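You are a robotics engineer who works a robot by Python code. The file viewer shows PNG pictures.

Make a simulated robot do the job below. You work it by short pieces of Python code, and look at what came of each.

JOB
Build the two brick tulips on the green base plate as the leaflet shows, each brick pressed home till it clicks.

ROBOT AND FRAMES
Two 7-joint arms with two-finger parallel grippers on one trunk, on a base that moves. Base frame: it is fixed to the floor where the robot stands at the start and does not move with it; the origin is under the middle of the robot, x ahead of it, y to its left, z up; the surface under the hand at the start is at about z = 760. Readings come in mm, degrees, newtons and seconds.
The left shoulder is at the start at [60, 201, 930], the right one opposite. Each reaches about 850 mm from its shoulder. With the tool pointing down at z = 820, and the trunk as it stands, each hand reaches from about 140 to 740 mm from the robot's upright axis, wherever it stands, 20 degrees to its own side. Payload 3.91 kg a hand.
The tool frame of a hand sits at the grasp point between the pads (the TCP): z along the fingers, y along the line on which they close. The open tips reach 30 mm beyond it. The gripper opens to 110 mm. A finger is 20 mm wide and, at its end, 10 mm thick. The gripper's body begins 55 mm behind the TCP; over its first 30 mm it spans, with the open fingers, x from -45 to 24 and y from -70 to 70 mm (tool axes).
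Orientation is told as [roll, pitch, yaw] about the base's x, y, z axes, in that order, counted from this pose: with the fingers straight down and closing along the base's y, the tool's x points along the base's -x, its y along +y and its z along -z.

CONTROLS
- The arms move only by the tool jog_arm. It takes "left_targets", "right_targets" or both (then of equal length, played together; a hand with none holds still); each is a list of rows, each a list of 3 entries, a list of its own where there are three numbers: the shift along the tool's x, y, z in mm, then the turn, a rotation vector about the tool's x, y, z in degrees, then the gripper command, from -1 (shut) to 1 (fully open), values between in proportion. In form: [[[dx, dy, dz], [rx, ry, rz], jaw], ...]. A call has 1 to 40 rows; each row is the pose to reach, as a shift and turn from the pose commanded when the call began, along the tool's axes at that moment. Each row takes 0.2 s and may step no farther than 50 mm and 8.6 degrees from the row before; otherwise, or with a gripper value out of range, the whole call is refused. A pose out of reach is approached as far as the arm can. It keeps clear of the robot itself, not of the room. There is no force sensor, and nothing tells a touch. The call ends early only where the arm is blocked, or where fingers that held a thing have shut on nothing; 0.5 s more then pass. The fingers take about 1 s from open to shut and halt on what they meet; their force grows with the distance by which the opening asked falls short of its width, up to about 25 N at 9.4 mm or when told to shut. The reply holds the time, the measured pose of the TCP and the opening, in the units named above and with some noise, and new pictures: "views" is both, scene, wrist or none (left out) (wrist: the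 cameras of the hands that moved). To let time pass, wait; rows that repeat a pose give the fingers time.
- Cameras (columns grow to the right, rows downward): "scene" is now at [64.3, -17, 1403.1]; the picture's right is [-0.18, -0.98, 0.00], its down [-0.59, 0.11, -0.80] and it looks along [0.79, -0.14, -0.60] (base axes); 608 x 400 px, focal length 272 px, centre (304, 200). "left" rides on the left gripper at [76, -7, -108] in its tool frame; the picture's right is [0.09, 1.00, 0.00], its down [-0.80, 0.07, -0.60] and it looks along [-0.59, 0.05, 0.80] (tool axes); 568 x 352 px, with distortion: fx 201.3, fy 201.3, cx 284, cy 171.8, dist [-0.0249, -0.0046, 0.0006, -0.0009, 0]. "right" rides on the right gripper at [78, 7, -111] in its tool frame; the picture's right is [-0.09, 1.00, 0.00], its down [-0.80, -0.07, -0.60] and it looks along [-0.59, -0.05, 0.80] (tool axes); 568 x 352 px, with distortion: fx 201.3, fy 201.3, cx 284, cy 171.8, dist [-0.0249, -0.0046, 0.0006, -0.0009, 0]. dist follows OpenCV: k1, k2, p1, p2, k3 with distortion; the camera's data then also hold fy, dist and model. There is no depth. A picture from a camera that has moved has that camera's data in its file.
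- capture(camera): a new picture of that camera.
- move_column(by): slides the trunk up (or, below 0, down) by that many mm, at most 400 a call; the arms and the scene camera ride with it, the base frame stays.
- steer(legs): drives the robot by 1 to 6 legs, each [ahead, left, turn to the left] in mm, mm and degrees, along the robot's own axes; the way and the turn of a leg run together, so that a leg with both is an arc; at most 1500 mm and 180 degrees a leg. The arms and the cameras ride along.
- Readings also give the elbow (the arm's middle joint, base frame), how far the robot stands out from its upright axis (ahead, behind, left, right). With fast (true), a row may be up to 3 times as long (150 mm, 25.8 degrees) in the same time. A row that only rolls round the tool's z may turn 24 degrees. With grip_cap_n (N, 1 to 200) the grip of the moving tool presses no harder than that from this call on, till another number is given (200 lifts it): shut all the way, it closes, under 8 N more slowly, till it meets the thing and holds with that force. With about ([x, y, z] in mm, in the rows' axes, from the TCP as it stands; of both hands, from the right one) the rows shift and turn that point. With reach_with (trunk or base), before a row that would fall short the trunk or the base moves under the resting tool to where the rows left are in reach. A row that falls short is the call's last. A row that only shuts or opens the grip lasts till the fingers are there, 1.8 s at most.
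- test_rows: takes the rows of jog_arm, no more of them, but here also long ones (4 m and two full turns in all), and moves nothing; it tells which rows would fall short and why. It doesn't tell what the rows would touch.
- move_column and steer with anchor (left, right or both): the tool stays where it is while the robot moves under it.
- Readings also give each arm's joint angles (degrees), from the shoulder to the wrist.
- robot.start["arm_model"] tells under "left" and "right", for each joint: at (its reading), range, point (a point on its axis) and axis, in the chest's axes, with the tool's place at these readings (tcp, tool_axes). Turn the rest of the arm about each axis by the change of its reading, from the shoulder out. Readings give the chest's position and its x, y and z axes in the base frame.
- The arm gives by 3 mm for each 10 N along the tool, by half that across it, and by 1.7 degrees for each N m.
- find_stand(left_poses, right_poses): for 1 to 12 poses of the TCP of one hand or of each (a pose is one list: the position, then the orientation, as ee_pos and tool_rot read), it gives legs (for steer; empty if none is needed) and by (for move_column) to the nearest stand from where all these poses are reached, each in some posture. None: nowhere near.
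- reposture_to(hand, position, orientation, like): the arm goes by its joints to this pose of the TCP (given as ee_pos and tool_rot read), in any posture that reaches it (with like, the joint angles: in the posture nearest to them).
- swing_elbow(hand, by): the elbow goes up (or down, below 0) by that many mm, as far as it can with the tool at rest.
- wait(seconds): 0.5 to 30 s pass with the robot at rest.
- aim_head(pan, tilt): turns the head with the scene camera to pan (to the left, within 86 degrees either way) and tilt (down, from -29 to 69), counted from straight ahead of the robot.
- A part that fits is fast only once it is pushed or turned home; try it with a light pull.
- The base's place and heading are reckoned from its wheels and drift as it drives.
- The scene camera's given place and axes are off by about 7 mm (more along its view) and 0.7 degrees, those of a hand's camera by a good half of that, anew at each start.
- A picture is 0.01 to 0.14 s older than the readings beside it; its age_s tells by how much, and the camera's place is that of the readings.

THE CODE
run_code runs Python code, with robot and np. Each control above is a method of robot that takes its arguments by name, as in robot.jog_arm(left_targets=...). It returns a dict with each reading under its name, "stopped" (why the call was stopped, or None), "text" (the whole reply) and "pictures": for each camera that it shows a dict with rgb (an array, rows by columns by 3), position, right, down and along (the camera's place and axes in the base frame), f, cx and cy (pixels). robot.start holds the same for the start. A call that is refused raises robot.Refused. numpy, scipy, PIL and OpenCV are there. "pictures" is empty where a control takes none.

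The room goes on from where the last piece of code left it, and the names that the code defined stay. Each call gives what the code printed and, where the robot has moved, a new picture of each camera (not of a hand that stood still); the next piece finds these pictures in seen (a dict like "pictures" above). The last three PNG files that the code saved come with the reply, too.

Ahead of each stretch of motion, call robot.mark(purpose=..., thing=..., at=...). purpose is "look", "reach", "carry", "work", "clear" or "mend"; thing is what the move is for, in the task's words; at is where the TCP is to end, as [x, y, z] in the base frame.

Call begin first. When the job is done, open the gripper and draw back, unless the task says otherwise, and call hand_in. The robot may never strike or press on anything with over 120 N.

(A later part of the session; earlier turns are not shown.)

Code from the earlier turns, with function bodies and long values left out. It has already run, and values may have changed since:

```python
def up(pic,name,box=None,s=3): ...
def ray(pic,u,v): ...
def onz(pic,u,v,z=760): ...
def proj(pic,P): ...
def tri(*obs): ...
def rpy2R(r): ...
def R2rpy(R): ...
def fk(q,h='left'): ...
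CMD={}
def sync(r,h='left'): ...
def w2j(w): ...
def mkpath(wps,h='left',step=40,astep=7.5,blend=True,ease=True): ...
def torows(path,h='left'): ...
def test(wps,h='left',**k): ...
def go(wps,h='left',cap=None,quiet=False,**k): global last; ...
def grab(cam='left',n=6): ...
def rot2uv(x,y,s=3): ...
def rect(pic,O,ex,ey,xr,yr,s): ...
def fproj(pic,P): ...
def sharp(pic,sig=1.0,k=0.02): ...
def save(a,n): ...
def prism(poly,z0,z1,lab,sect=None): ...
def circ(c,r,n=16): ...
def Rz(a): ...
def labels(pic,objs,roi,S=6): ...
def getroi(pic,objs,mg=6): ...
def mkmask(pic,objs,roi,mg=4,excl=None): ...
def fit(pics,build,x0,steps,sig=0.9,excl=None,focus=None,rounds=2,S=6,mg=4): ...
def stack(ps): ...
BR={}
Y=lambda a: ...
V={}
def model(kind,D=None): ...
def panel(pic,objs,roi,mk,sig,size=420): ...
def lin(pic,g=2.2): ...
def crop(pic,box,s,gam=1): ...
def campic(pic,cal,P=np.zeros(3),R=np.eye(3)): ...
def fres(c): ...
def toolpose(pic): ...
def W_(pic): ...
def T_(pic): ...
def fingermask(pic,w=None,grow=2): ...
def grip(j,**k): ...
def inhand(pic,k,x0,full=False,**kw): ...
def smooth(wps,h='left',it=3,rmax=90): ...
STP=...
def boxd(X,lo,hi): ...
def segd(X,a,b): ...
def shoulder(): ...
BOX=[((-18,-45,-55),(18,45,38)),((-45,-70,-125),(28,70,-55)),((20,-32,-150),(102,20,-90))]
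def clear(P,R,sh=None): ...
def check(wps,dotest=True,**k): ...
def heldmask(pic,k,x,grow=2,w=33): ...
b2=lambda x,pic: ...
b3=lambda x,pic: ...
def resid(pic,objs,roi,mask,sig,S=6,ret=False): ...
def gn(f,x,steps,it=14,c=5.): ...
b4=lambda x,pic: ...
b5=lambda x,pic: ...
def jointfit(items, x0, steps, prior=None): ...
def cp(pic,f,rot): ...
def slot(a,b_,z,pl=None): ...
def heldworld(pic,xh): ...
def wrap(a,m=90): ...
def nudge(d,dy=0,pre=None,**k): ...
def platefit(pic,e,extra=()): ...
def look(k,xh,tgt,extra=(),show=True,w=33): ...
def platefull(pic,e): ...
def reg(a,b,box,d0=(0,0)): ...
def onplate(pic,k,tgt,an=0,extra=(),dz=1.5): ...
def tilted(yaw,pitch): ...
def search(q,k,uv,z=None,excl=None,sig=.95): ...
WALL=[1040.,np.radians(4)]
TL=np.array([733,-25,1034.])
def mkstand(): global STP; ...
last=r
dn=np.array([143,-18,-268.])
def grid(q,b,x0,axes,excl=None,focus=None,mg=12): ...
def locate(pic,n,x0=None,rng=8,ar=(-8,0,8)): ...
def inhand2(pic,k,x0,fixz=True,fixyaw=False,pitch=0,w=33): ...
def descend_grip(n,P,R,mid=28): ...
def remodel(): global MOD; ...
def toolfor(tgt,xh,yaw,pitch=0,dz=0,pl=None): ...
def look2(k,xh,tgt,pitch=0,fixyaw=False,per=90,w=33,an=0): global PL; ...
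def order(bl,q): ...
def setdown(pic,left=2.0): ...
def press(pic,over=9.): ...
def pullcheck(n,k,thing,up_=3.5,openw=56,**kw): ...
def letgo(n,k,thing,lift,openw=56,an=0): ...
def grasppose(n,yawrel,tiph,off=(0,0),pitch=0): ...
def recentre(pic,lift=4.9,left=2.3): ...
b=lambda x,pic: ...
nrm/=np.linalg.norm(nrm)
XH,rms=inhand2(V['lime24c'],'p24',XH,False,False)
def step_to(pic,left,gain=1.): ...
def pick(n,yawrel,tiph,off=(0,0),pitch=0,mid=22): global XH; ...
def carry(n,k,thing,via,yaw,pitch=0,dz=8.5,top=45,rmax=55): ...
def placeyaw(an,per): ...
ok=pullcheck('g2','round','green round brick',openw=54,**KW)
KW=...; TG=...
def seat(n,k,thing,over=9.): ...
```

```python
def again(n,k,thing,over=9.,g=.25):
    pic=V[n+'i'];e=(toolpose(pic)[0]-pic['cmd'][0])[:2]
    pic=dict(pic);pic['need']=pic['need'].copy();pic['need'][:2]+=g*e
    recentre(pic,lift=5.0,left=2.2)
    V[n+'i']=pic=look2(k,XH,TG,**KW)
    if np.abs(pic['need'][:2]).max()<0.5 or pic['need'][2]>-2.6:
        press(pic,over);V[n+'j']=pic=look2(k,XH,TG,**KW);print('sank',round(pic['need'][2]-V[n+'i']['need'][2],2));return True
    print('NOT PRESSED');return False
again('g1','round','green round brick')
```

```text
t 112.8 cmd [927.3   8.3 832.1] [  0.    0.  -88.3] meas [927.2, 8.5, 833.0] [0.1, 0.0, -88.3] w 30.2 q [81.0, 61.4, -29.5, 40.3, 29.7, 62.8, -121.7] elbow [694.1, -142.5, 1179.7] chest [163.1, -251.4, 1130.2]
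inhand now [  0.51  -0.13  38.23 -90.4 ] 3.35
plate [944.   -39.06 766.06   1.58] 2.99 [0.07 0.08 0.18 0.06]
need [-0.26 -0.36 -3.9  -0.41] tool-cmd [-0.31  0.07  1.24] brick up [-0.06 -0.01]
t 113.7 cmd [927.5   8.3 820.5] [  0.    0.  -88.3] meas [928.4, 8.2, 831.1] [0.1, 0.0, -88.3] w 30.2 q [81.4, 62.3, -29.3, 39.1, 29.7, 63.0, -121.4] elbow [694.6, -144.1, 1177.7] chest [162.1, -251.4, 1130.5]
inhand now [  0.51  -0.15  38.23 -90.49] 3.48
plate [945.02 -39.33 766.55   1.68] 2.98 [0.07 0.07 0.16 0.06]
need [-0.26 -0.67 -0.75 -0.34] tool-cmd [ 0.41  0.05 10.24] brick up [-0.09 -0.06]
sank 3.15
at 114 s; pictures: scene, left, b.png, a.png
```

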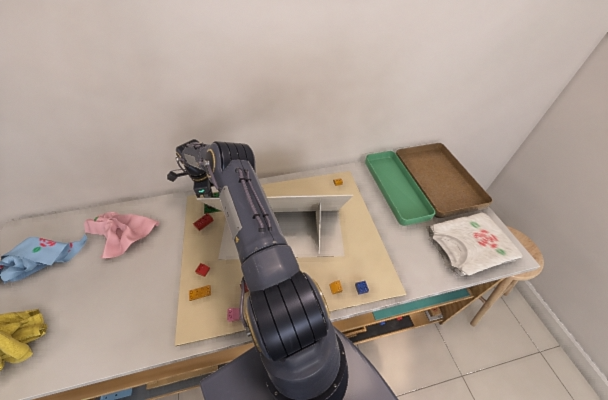

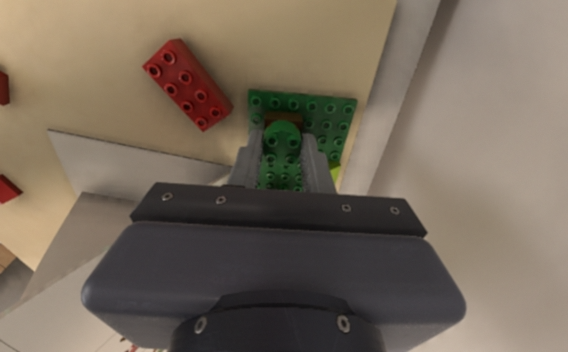

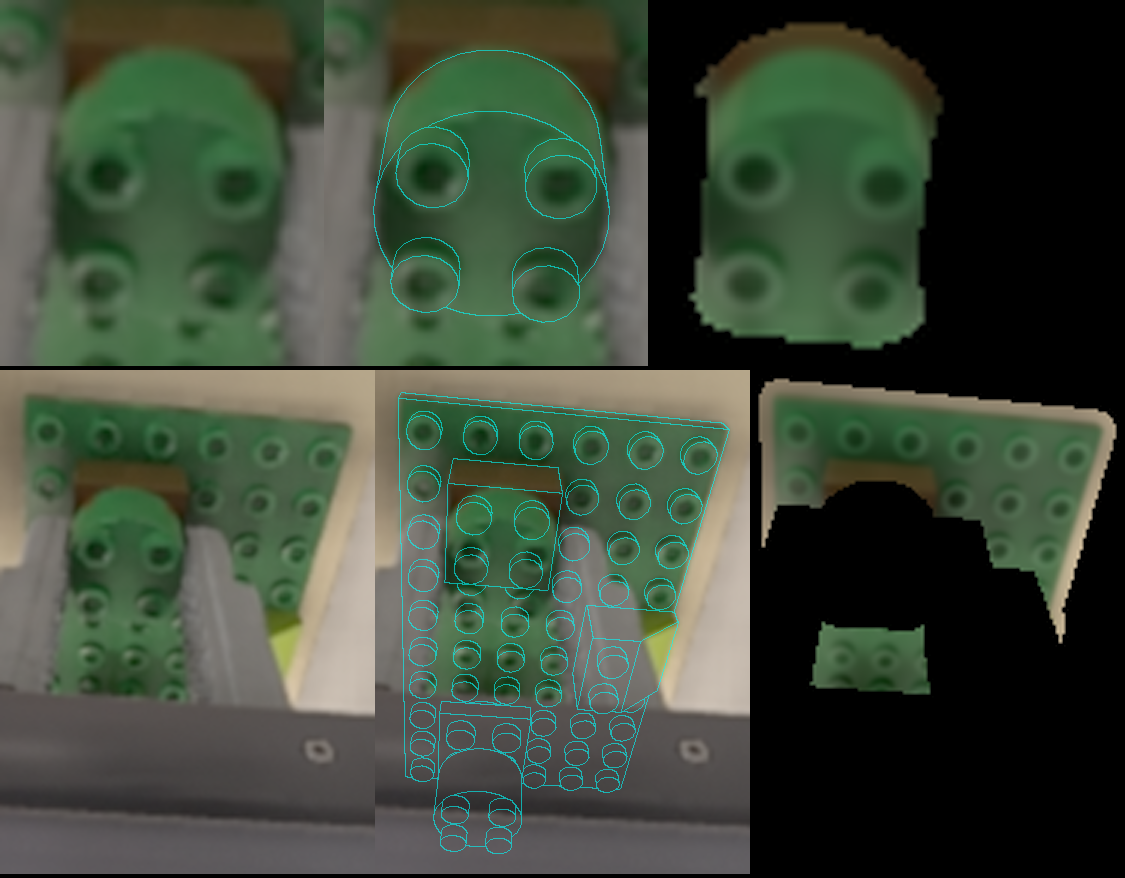

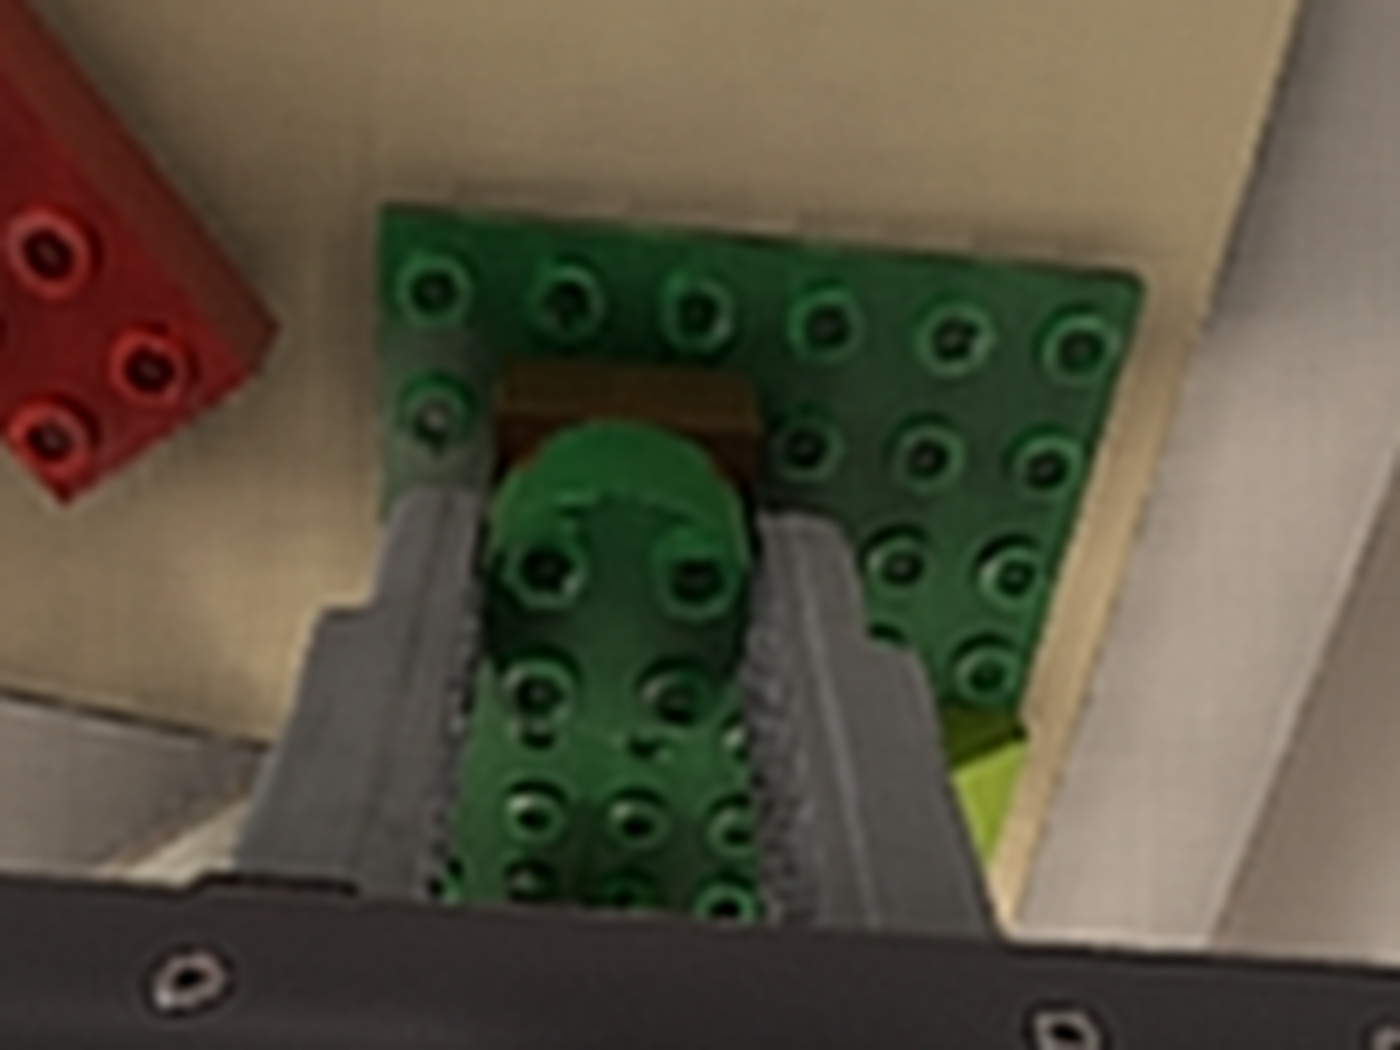

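```python
ok=pullcheck('g1','round','green round brick',openw=54,**KW)
def swivel(l):
    sh=np.array(l['chest position'])+np.array(l['chest axes']).T@np.array([58.6,201.4,0]);R=rpy2R(l['left_tool_rot']);w=np.array(l['left_ee_pos'])-205*R[:,2]
    e=(w-sh)/np.linalg.norm(w-sh);u=np.array([0,0,1])-e*e[2];u/=np.linalg.norm(u);v=np.cross(e,u);d=np.array(l['left_elbow'])-sh
    return round(np.degrees(np.arctan2(d@v,d@u))),round(segd(STP,np.array(l['left_elbow']),w)-45)
print({n:swivel(V[n]['last']) for n in ('h1','g3b','g3j','limeb','limej','lime24b','g2b','g1b','g1j')})
def clear(P,R,sh=None,sw=(0,.35,.6)):
    sh=shoulder() if sh is None else sh
    X=(STP-P)@R;dg=min(boxd(X,*b) for b in BOX)
    w=P-205*R[:,2];dg=min(dg,segd(STP,w,P-125*R[:,2])-46)
    D=np.linalg.norm(w-sh);e=(w-sh)/D;a=(338**2-312**2+D*D)/(2*D);hh=np.sqrt(max(0,338**2-a*a))
    u=np.array([0,0,1])-e*e[2];u/=np.linalg.norm(u);v=np.cross(e,u);da=1e9
    for s in sw:
        el=sh+a*e+hh*(u*np.cos(s)+v*np.sin(s));da=min(da,segd(STP,el,w)-45,segd(STP,sh,el)-56)
    n=np.array([np.cos(WALL[1]),np.sin(WALL[1]),0])
    cs=np.array([[x,y,z] for lo,hi in BOX for x in (lo[0],hi[0]) for y in (lo[1],hi[1]) for z in (lo[2],hi[2])])@R.T+P
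    return dg,da,WALL[0]-max((cs@n).max(),w@n+46),D
locate(V['g1l'],'red24',rng=4,ar=(0,))
for pt in (0,6,12):
  for off in (0,5):
    P,R=grasppose('red24',-90,8,(0,off),pt);print(pt,off,np.round(clear(P,R)),[round(clear(P,R,sw=(s,))[1]) for s in (0,.35,.6,.8)])
```

```text
t 114.8 cmd [927.3   8.3 834. ] [  0.    0.  -88.3] meas [927.1, 8.2, 833.8] [0.1, 0.1, -88.3] w 30.2 q [81.0, 61.1, -29.3, 40.6, 29.4, 62.6, -121.7] elbow [693.1, -144.9, 1184.1] chest [165.0, -250.5, 1129.9]
inhand now [  0.51  -0.16  38.23 -90.43] 3.47
plate [944.07 -38.91 769.85   1.5 ] 2.95 [0.07 0.07 0.18 0.06]
need [-0.32 -0.44 -0.6  -0.44] tool-cmd [-0.11  0.24 -0.1 ] brick up [-0.06 -0.14]
change on pull [-0.06  0.22  0.15 -0.11] plate lifted 3.55
t 115.9 cmd [927.3   8.3 829.9] [  0.    0.  -88.3] meas [928.4, 7.2, 830.1] [0.1, 0.1, -88.2] w 30.2 q [81.1, 61.6, -29.2, 40.3, 29.4, 62.3, -121.6] elbow [694.2, -143.2, 1178.2] chest [164.8, -250.7, 1130.0]
t 116.9 cmd [927.3   8.3 829.9] [  0.    0.  -88.3] meas [928.6, 7.1, 828.9] [0.0, 0.1, -88.2] w 54.3 q [81.1, 61.8, -29.2, 40.1, 29.4, 62.4, -121.5] elbow [693.2, -143.3, 1179.2] chest [164.9, -250.6, 1130.0]
released; plate [945.31 -40.18 766.43   1.67] 3.36
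{'h1': (25, 84), 'g3b': (18, 55), 'g3j': (24, 69), 'limeb': (19, 79), 'limej': (37, 49), 'lime24b': (10, 32), 'g2b': (24, 51), 'g1b': (8, 52), 'g1j': (27, 61)}
red24 [851.19  35.55  39.03] rms 2.63 free z [850.65  35.28 765.19  39.02] tool-cmd [ 0.95 -1.25 -0.74]
0 0 [  4.  32. 112. 558.] [32, 33, 33, 32]
0 5 [  4.  31. 115. 557.] [32, 32, 31, 30]
6 0 [  7.  24. 117. 554.] [32, 28, 24, 22]
6 5 [  9.  23. 120. 554.] [33, 27, 23, 20]
12 0 [ 13.  19. 123. 553.] [35, 26, 19, 13]
12 5 [ 17.  19. 126. 552.] [37, 27, 19, 12]
at 117 s; pictures: scene, left, a.png, b.png
```

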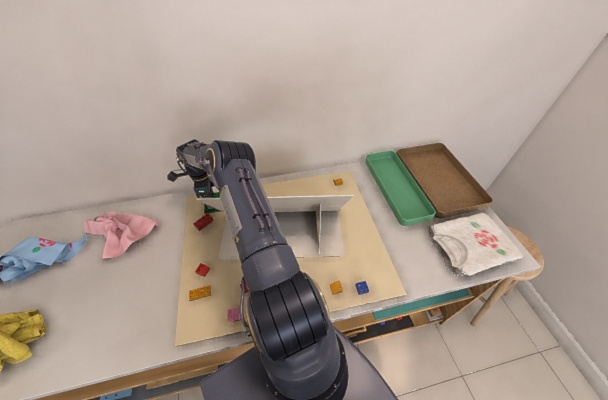

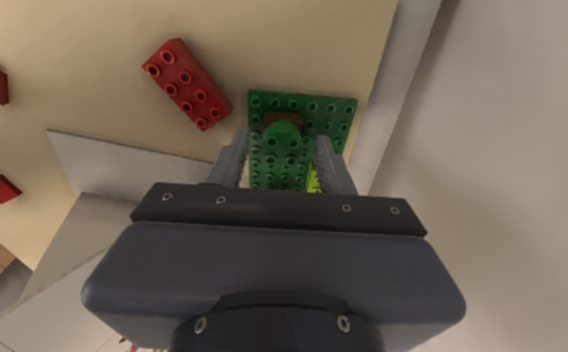

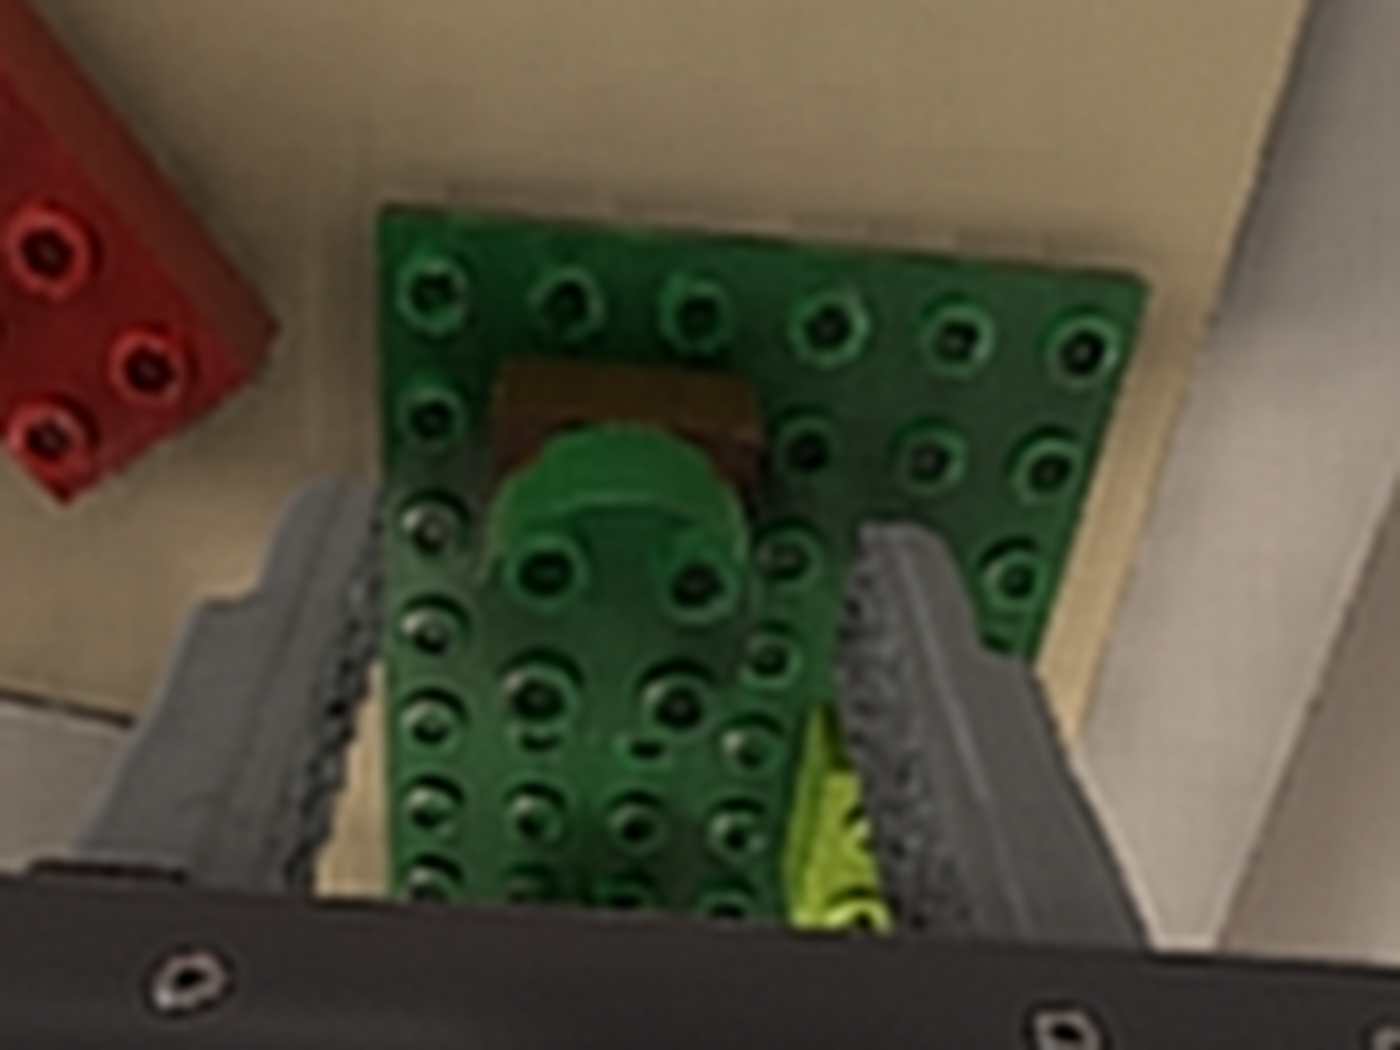

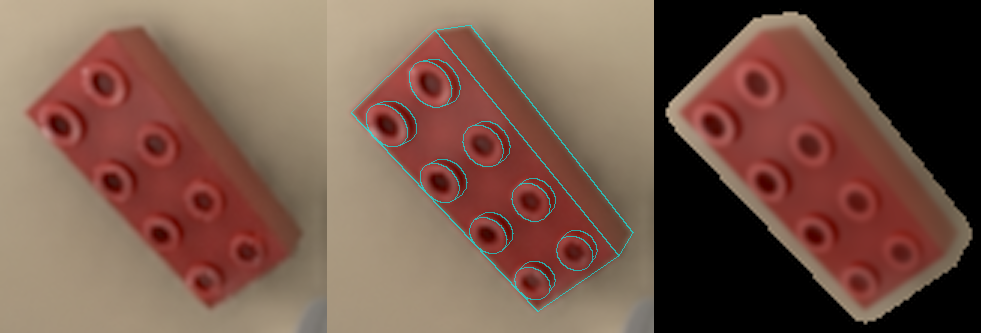

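```python
def plane_of(q,a,b):
    o,d1=ray(q,*a);_,d2=ray(q,*b);n=np.cross(d1,d2);return o,n/np.linalg.norm(n)
o1,n1=plane_of(W_(V['g3j']),(0,138),(218,95.5));o2,n2=plane_of(W_(V['g1l']),(0,315),(80,265))
for z in (770,865,900,1034):
    print(np.linalg.solve([n1,n2,[0,0,1]],[o1@n1,o2@n2,z]).round(),(TL+dn*(1034-z)/268).round())
for q,uv in ((W_(V['g3j']),(0,138)),(W_(V['pre']),(0,170)),(W_(V['pre']),(100,137))):
    o,d=ray(q,*uv);X=o+d*((TL-o)@nrm)/(d@nrm);print(X.round(),(TL+dn*(1034-X[2])/268).round())
BOX[1]=((-45,-55,-125),(28,55,-52))
BR['red24']=('b24',np.array([850.2,36,39.]))
P,R=grasppose('red24',-90,8,(0,4),5);print(P,clear(P,R));P0=CMD['left'][0]
wps=smooth([(P0+[0,0,45],None),(P+[0,0,62],R),(P+[0,0,34],R)],rmax=22)
robot.mark(purpose='reach',thing='red 2x4 brick',at=P.round().tolist())
if check(wps):
    r=go(wps)
    V['red24a']=pic=grab();locate(pic,'red24',rng=4,ar=(0,));up(sharp(pic),'a.png',(0,0,568,352),3);print(swivel(last))
    up(grab('scene'),'c.png',(150,120,290,240),9)
```

```text
[893. -43. 770.] [874. -43. 770.]
[834. -37. 865.] [823. -36. 865.]
[813. -34. 900.] [804. -34. 900.]
[ 731.  -25. 1034.] [ 733.  -25. 1034.]
[822. -40. 866.] [823. -36. 866.]
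[782. -33. 941.] [783. -31. 941.]
[806. -36. 897.] [806. -34. 897.]
[845.87270519  41.34376405 807.17442504] (np.float64(12.568686390417433), np.float64(24.32523764437539), np.float64(125.13722433415353), np.float64(553.795377676813))
rows 8 min clearance hand/arm/wall [22. 45. 58.] at [7 7 0] reach 546.0 607.0
every row is in reach
t 119.0 cmd [845.9  41.3 841.2] [ -0.  -5. -51.] meas [845.8, 41.8, 840.4] [-0.1, -4.9, -50.9] w 54.3 q [83.6, 51.3, -30.7, 64.6, 41.0, 53.2, -104.8] elbow [675.4, -132.6, 1238.6] chest [164.8, -250.5, 1129.7]
red24 [850.92  36.37  38.75] rms 3.29 free z [851.23  36.04 765.5   38.76] tool-cmd [-0.19  0.49 -0.44]
(26, 46)
at 119 s; pictures: scene, left, b.png, a.png, c.png
```

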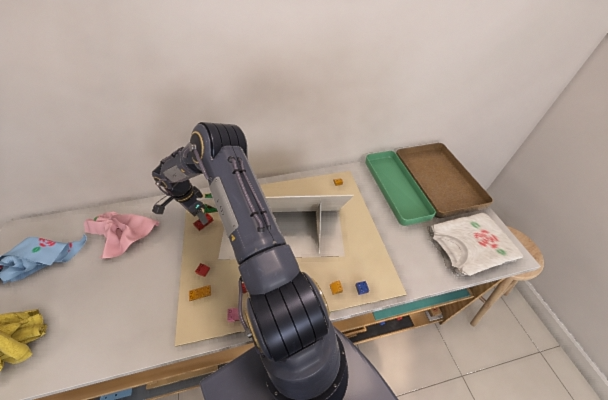

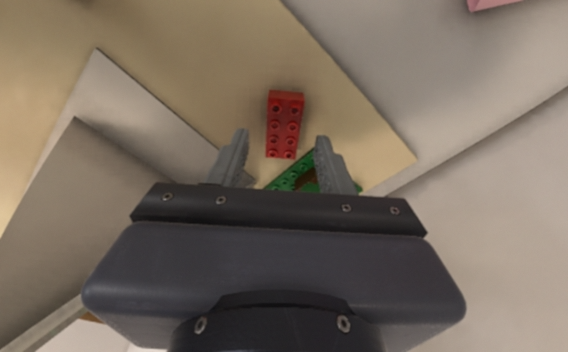

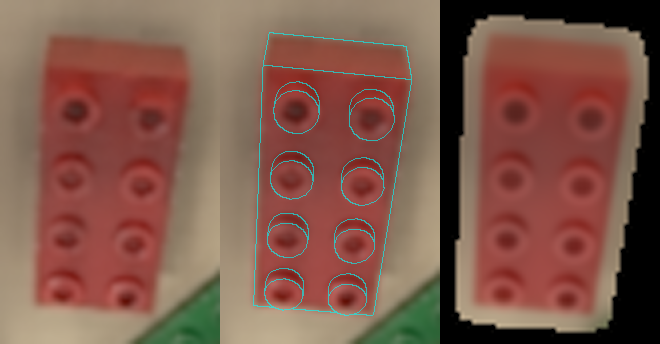

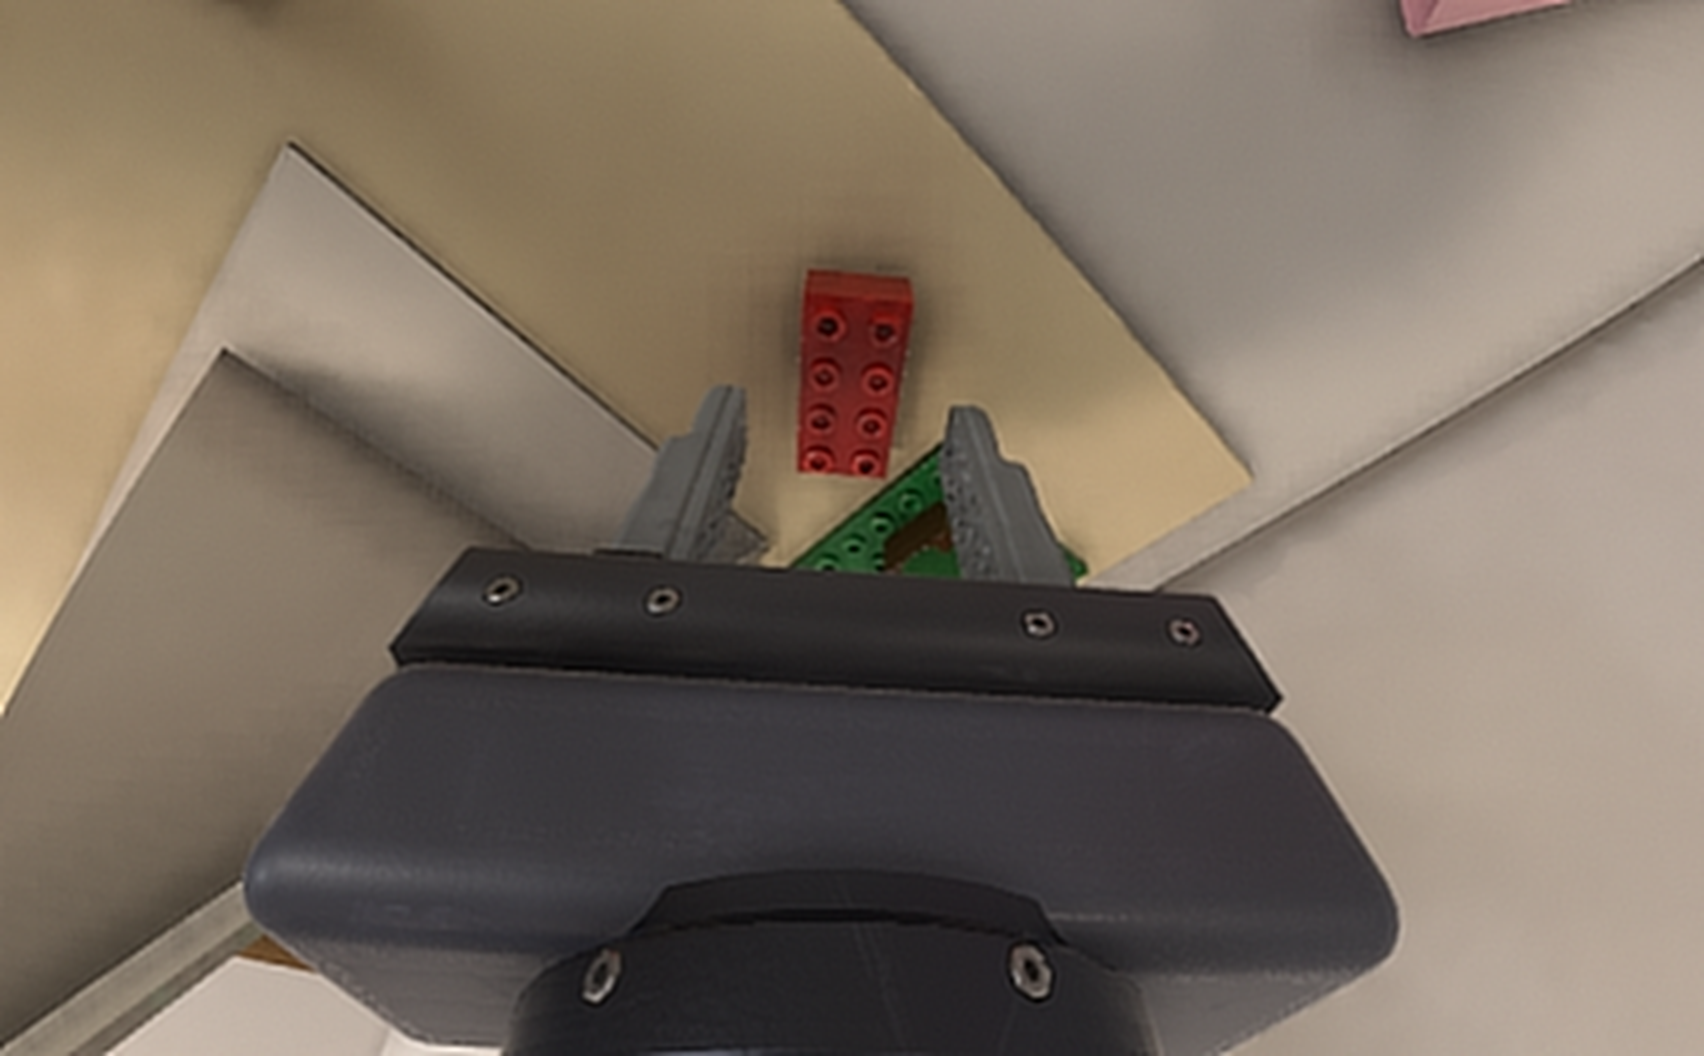

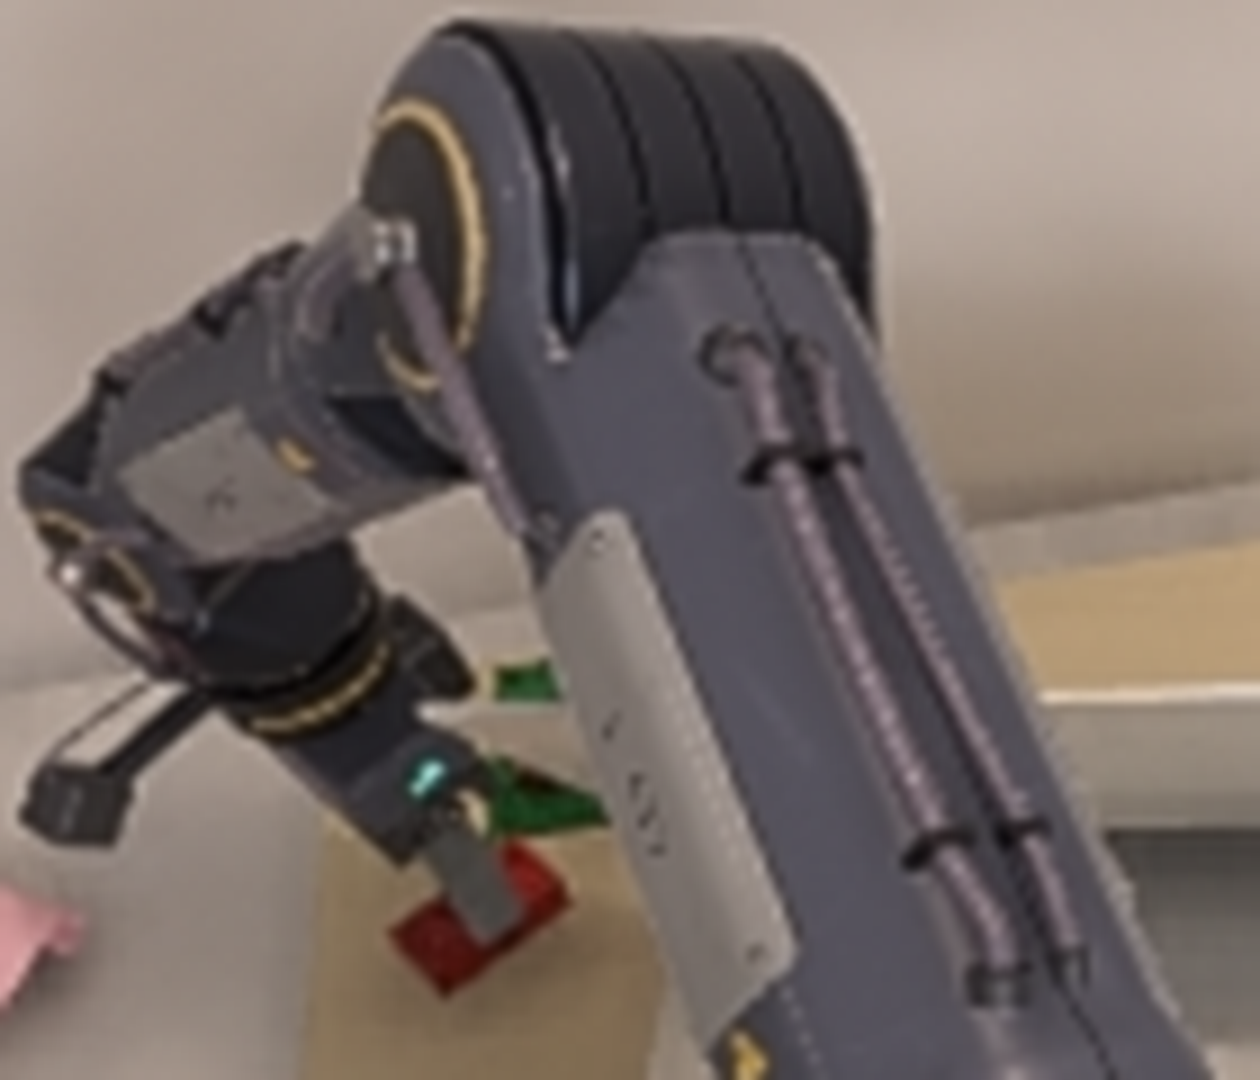

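```python
BOX[1]=((-28,-55,-125),(28,55,-52));BOX.append(((-50,-28,-125),(0,28,-55)))
if pick('red24',-90,7,(0,2),5):
    TG=(-16,-48,44.4);KW=dict(per=180,pitch=5,fixyaw=True);P0=CMD['left'][0]
    carry('red24','b24','red 2x4 brick',[(P0+[0,0,95],None)],placeyaw(0,180),pitch=5,top=35,rmax=35)
```

```text
rows 1 min clearance hand/arm/wall [ 24.  25. 133.] at [0 0 0] reach 555.0 555.0
t 119.9 cmd [848.   39.9 806.2] [  0.   -5.  -51.2] meas [847.7, 40.9, 806.4] [0.2, -5.2, -51.4] w 54.3 q [84.0, 56.1, -30.5, 62.3, 43.7, 51.0, -106.4] elbow [684.4, -129.8, 1213.5] chest [164.7, -250.5, 1130.4]
t 120.8 cmd [848.   39.9 806.2] [  0.   -5.  -51.2] meas [847.9, 40.8, 806.5] [0.0, -5.0, -51.4] w 30.7 q [83.9, 56.2, -30.6, 62.2, 43.5, 51.2, -106.2] elbow [685.7, -129.0, 1209.2] chest [164.7, -250.5, 1130.4]
expected [ -1.38  -0.    40.13 -90.  ]
free z (array([ -1.84612651,  -0.05531554,  40.67679481, -90.        ]), np.float64(3.98)) before closing (array([ -1.77663657,   0.05061878,  40.31519254, -89.66547062]), np.float64(3.54))
XH [ -1.51  -0.06  40.13 -90.  ] 3.95
rows 10 min clearance hand/arm/wall [20. 36. 61.] at [3 0 7] reach 545.0 583.0
every row is in reach
t 123.2 cmd [930.6 -83.6 865. ] [ -0.   -5.  -88.3] meas [928.8, -87.5, 864.0] [0.3, -4.9, -88.4] w 30.7 q [71.0, 53.2, -29.1, 53.0, 30.4, 60.5, -118.6] elbow [691.8, -192.3, 1231.1] chest [164.9, -250.8, 1130.0]
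inhand now [ -1.51  -0.06  40.13 -90.  ] 4.56
plate [944.2  -41.38 766.32   1.6 ] 3.09 [0.02 0.03 0.1  0.03]
need [ 0.27  2.1  -7.32 -0.06] tool-cmd [-1.62 -3.39 -1.14] brick up [-0.25 -0.16]
at 123 s; pictures: scene, left, c.png, b.png, a.png
```

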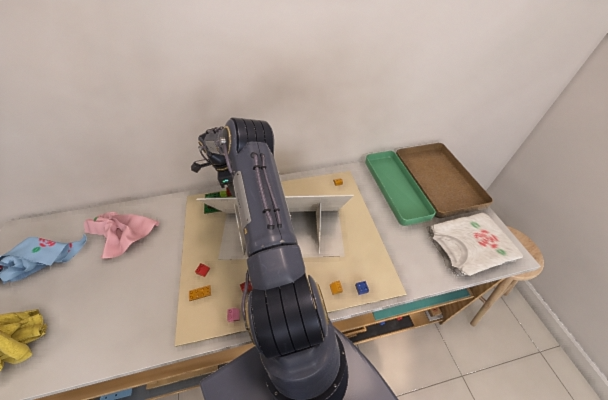

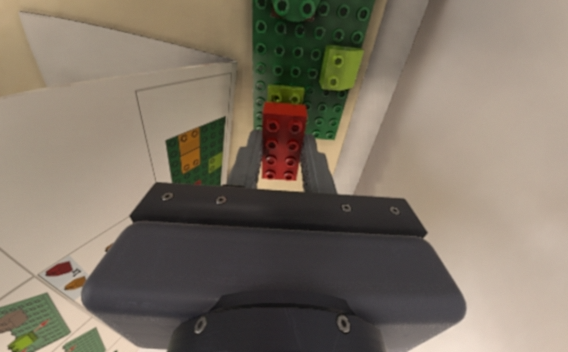

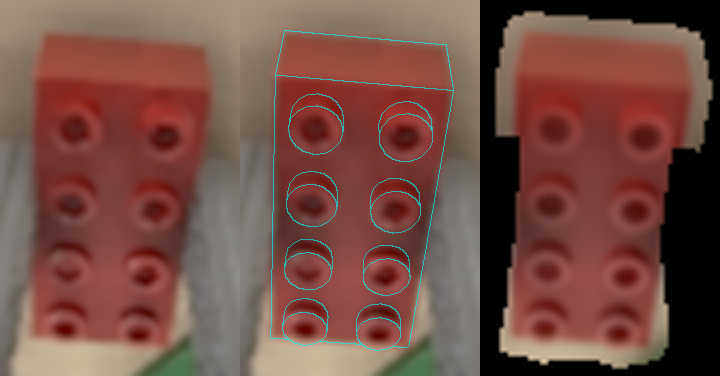

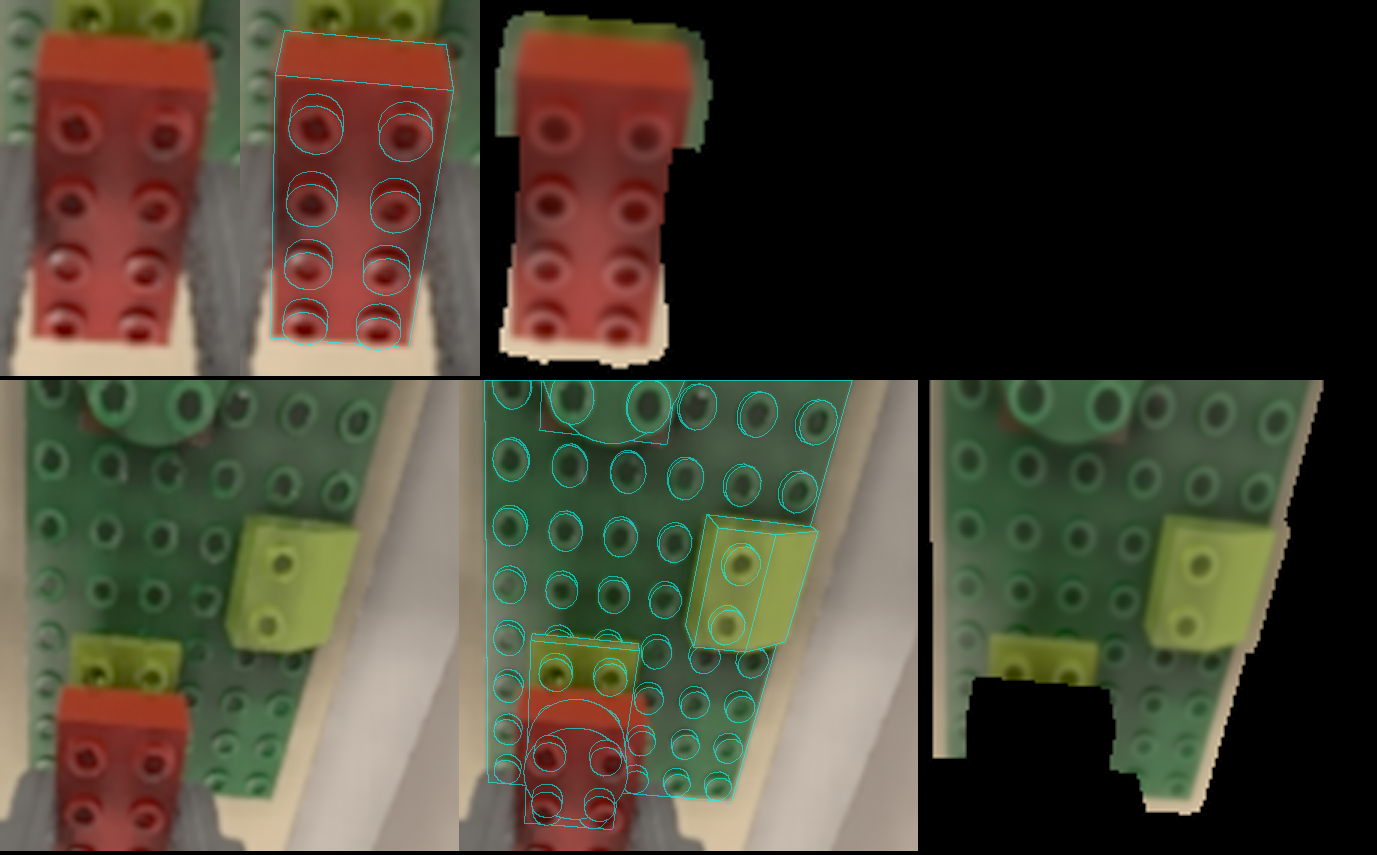

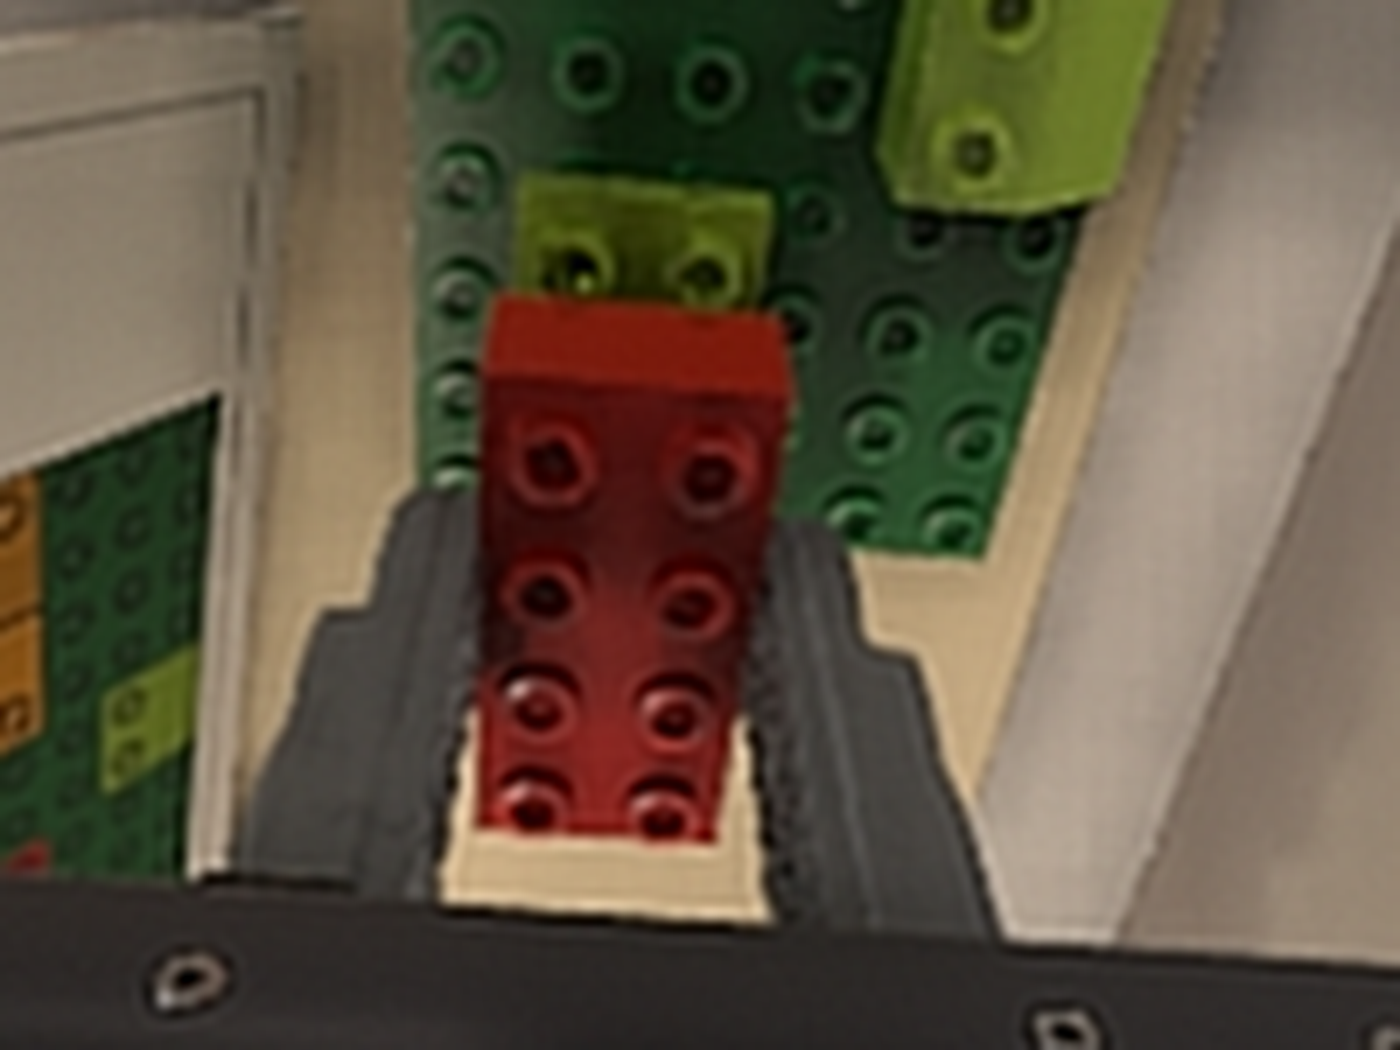

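```python
XH=np.array([-1.68,-0.06,40.4,-90])
seat('red24','b24','red 2x4 brick')
```

```text
t 123.8 cmd [930.3 -82.9 862.9] [  0.   -5.  -88.4] meas [930.7, -84.4, 863.3] [0.2, -4.8, -88.3] w 30.7 q [71.2, 53.5, -29.0, 52.7, 30.5, 60.5, -118.6] elbow [689.0, -189.7, 1231.7] chest [164.9, -250.8, 1130.0]
inhand now [ -1.67  -0.06  40.4  -90.  ] 4.25
plate [944.9  -40.07 766.94   1.62] 3.17 [0.02 0.03 0.1  0.03]
need [-0.11  1.23 -5.43 -0.05] tool-cmd [-0.08 -1.77 -0.04] brick up [-0.14 -0.17]
t 124.4 cmd [930.2 -81.7 859.3] [ -0.   -5.  -88.4] meas [930.1, -84.4, 859.5] [0.3, -5.0, -88.5] w 30.7 q [71.5, 53.8, -28.9, 52.5, 30.5, 60.4, -118.8] elbow [692.4, -187.9, 1227.6] chest [164.7, -250.9, 1130.0]
inhand now [ -1.67  -0.07  40.4  -90.  ] 4.61
plate [944.5  -40.54 765.91   1.64] 3.06 [0.02 0.03 0.09 0.03]
need [-0.2  -0.13 -3.56  0.13] tool-cmd [-0.31 -2.05  0.67] brick up [-0.23 -0.08]
t 125.5 cmd [930.4 -81.7 847.4] [ -0.   -5.  -88.4] meas [930.2, -83.7, 856.2] [0.1, -5.2, -88.4] w 30.7 q [72.1, 54.9, -28.5, 51.0, 30.6, 61.1, -118.7] elbow [693.6, -187.2, 1221.5] chest [162.2, -251.6, 1129.0]
inhand now [ -1.68  -0.06  40.4  -90.  ] 4.43
plate [944.91 -40.6  766.04   1.77] 2.99 [0.02 0.03 0.09 0.03]
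need [-0.26 -0.18 -0.17  0.21] tool-cmd [ 0.18 -1.92  9.28] brick up [-0.08  0.18]
sank 3.38
at 126 s; pictures: scene, left, b.png, a.png
```

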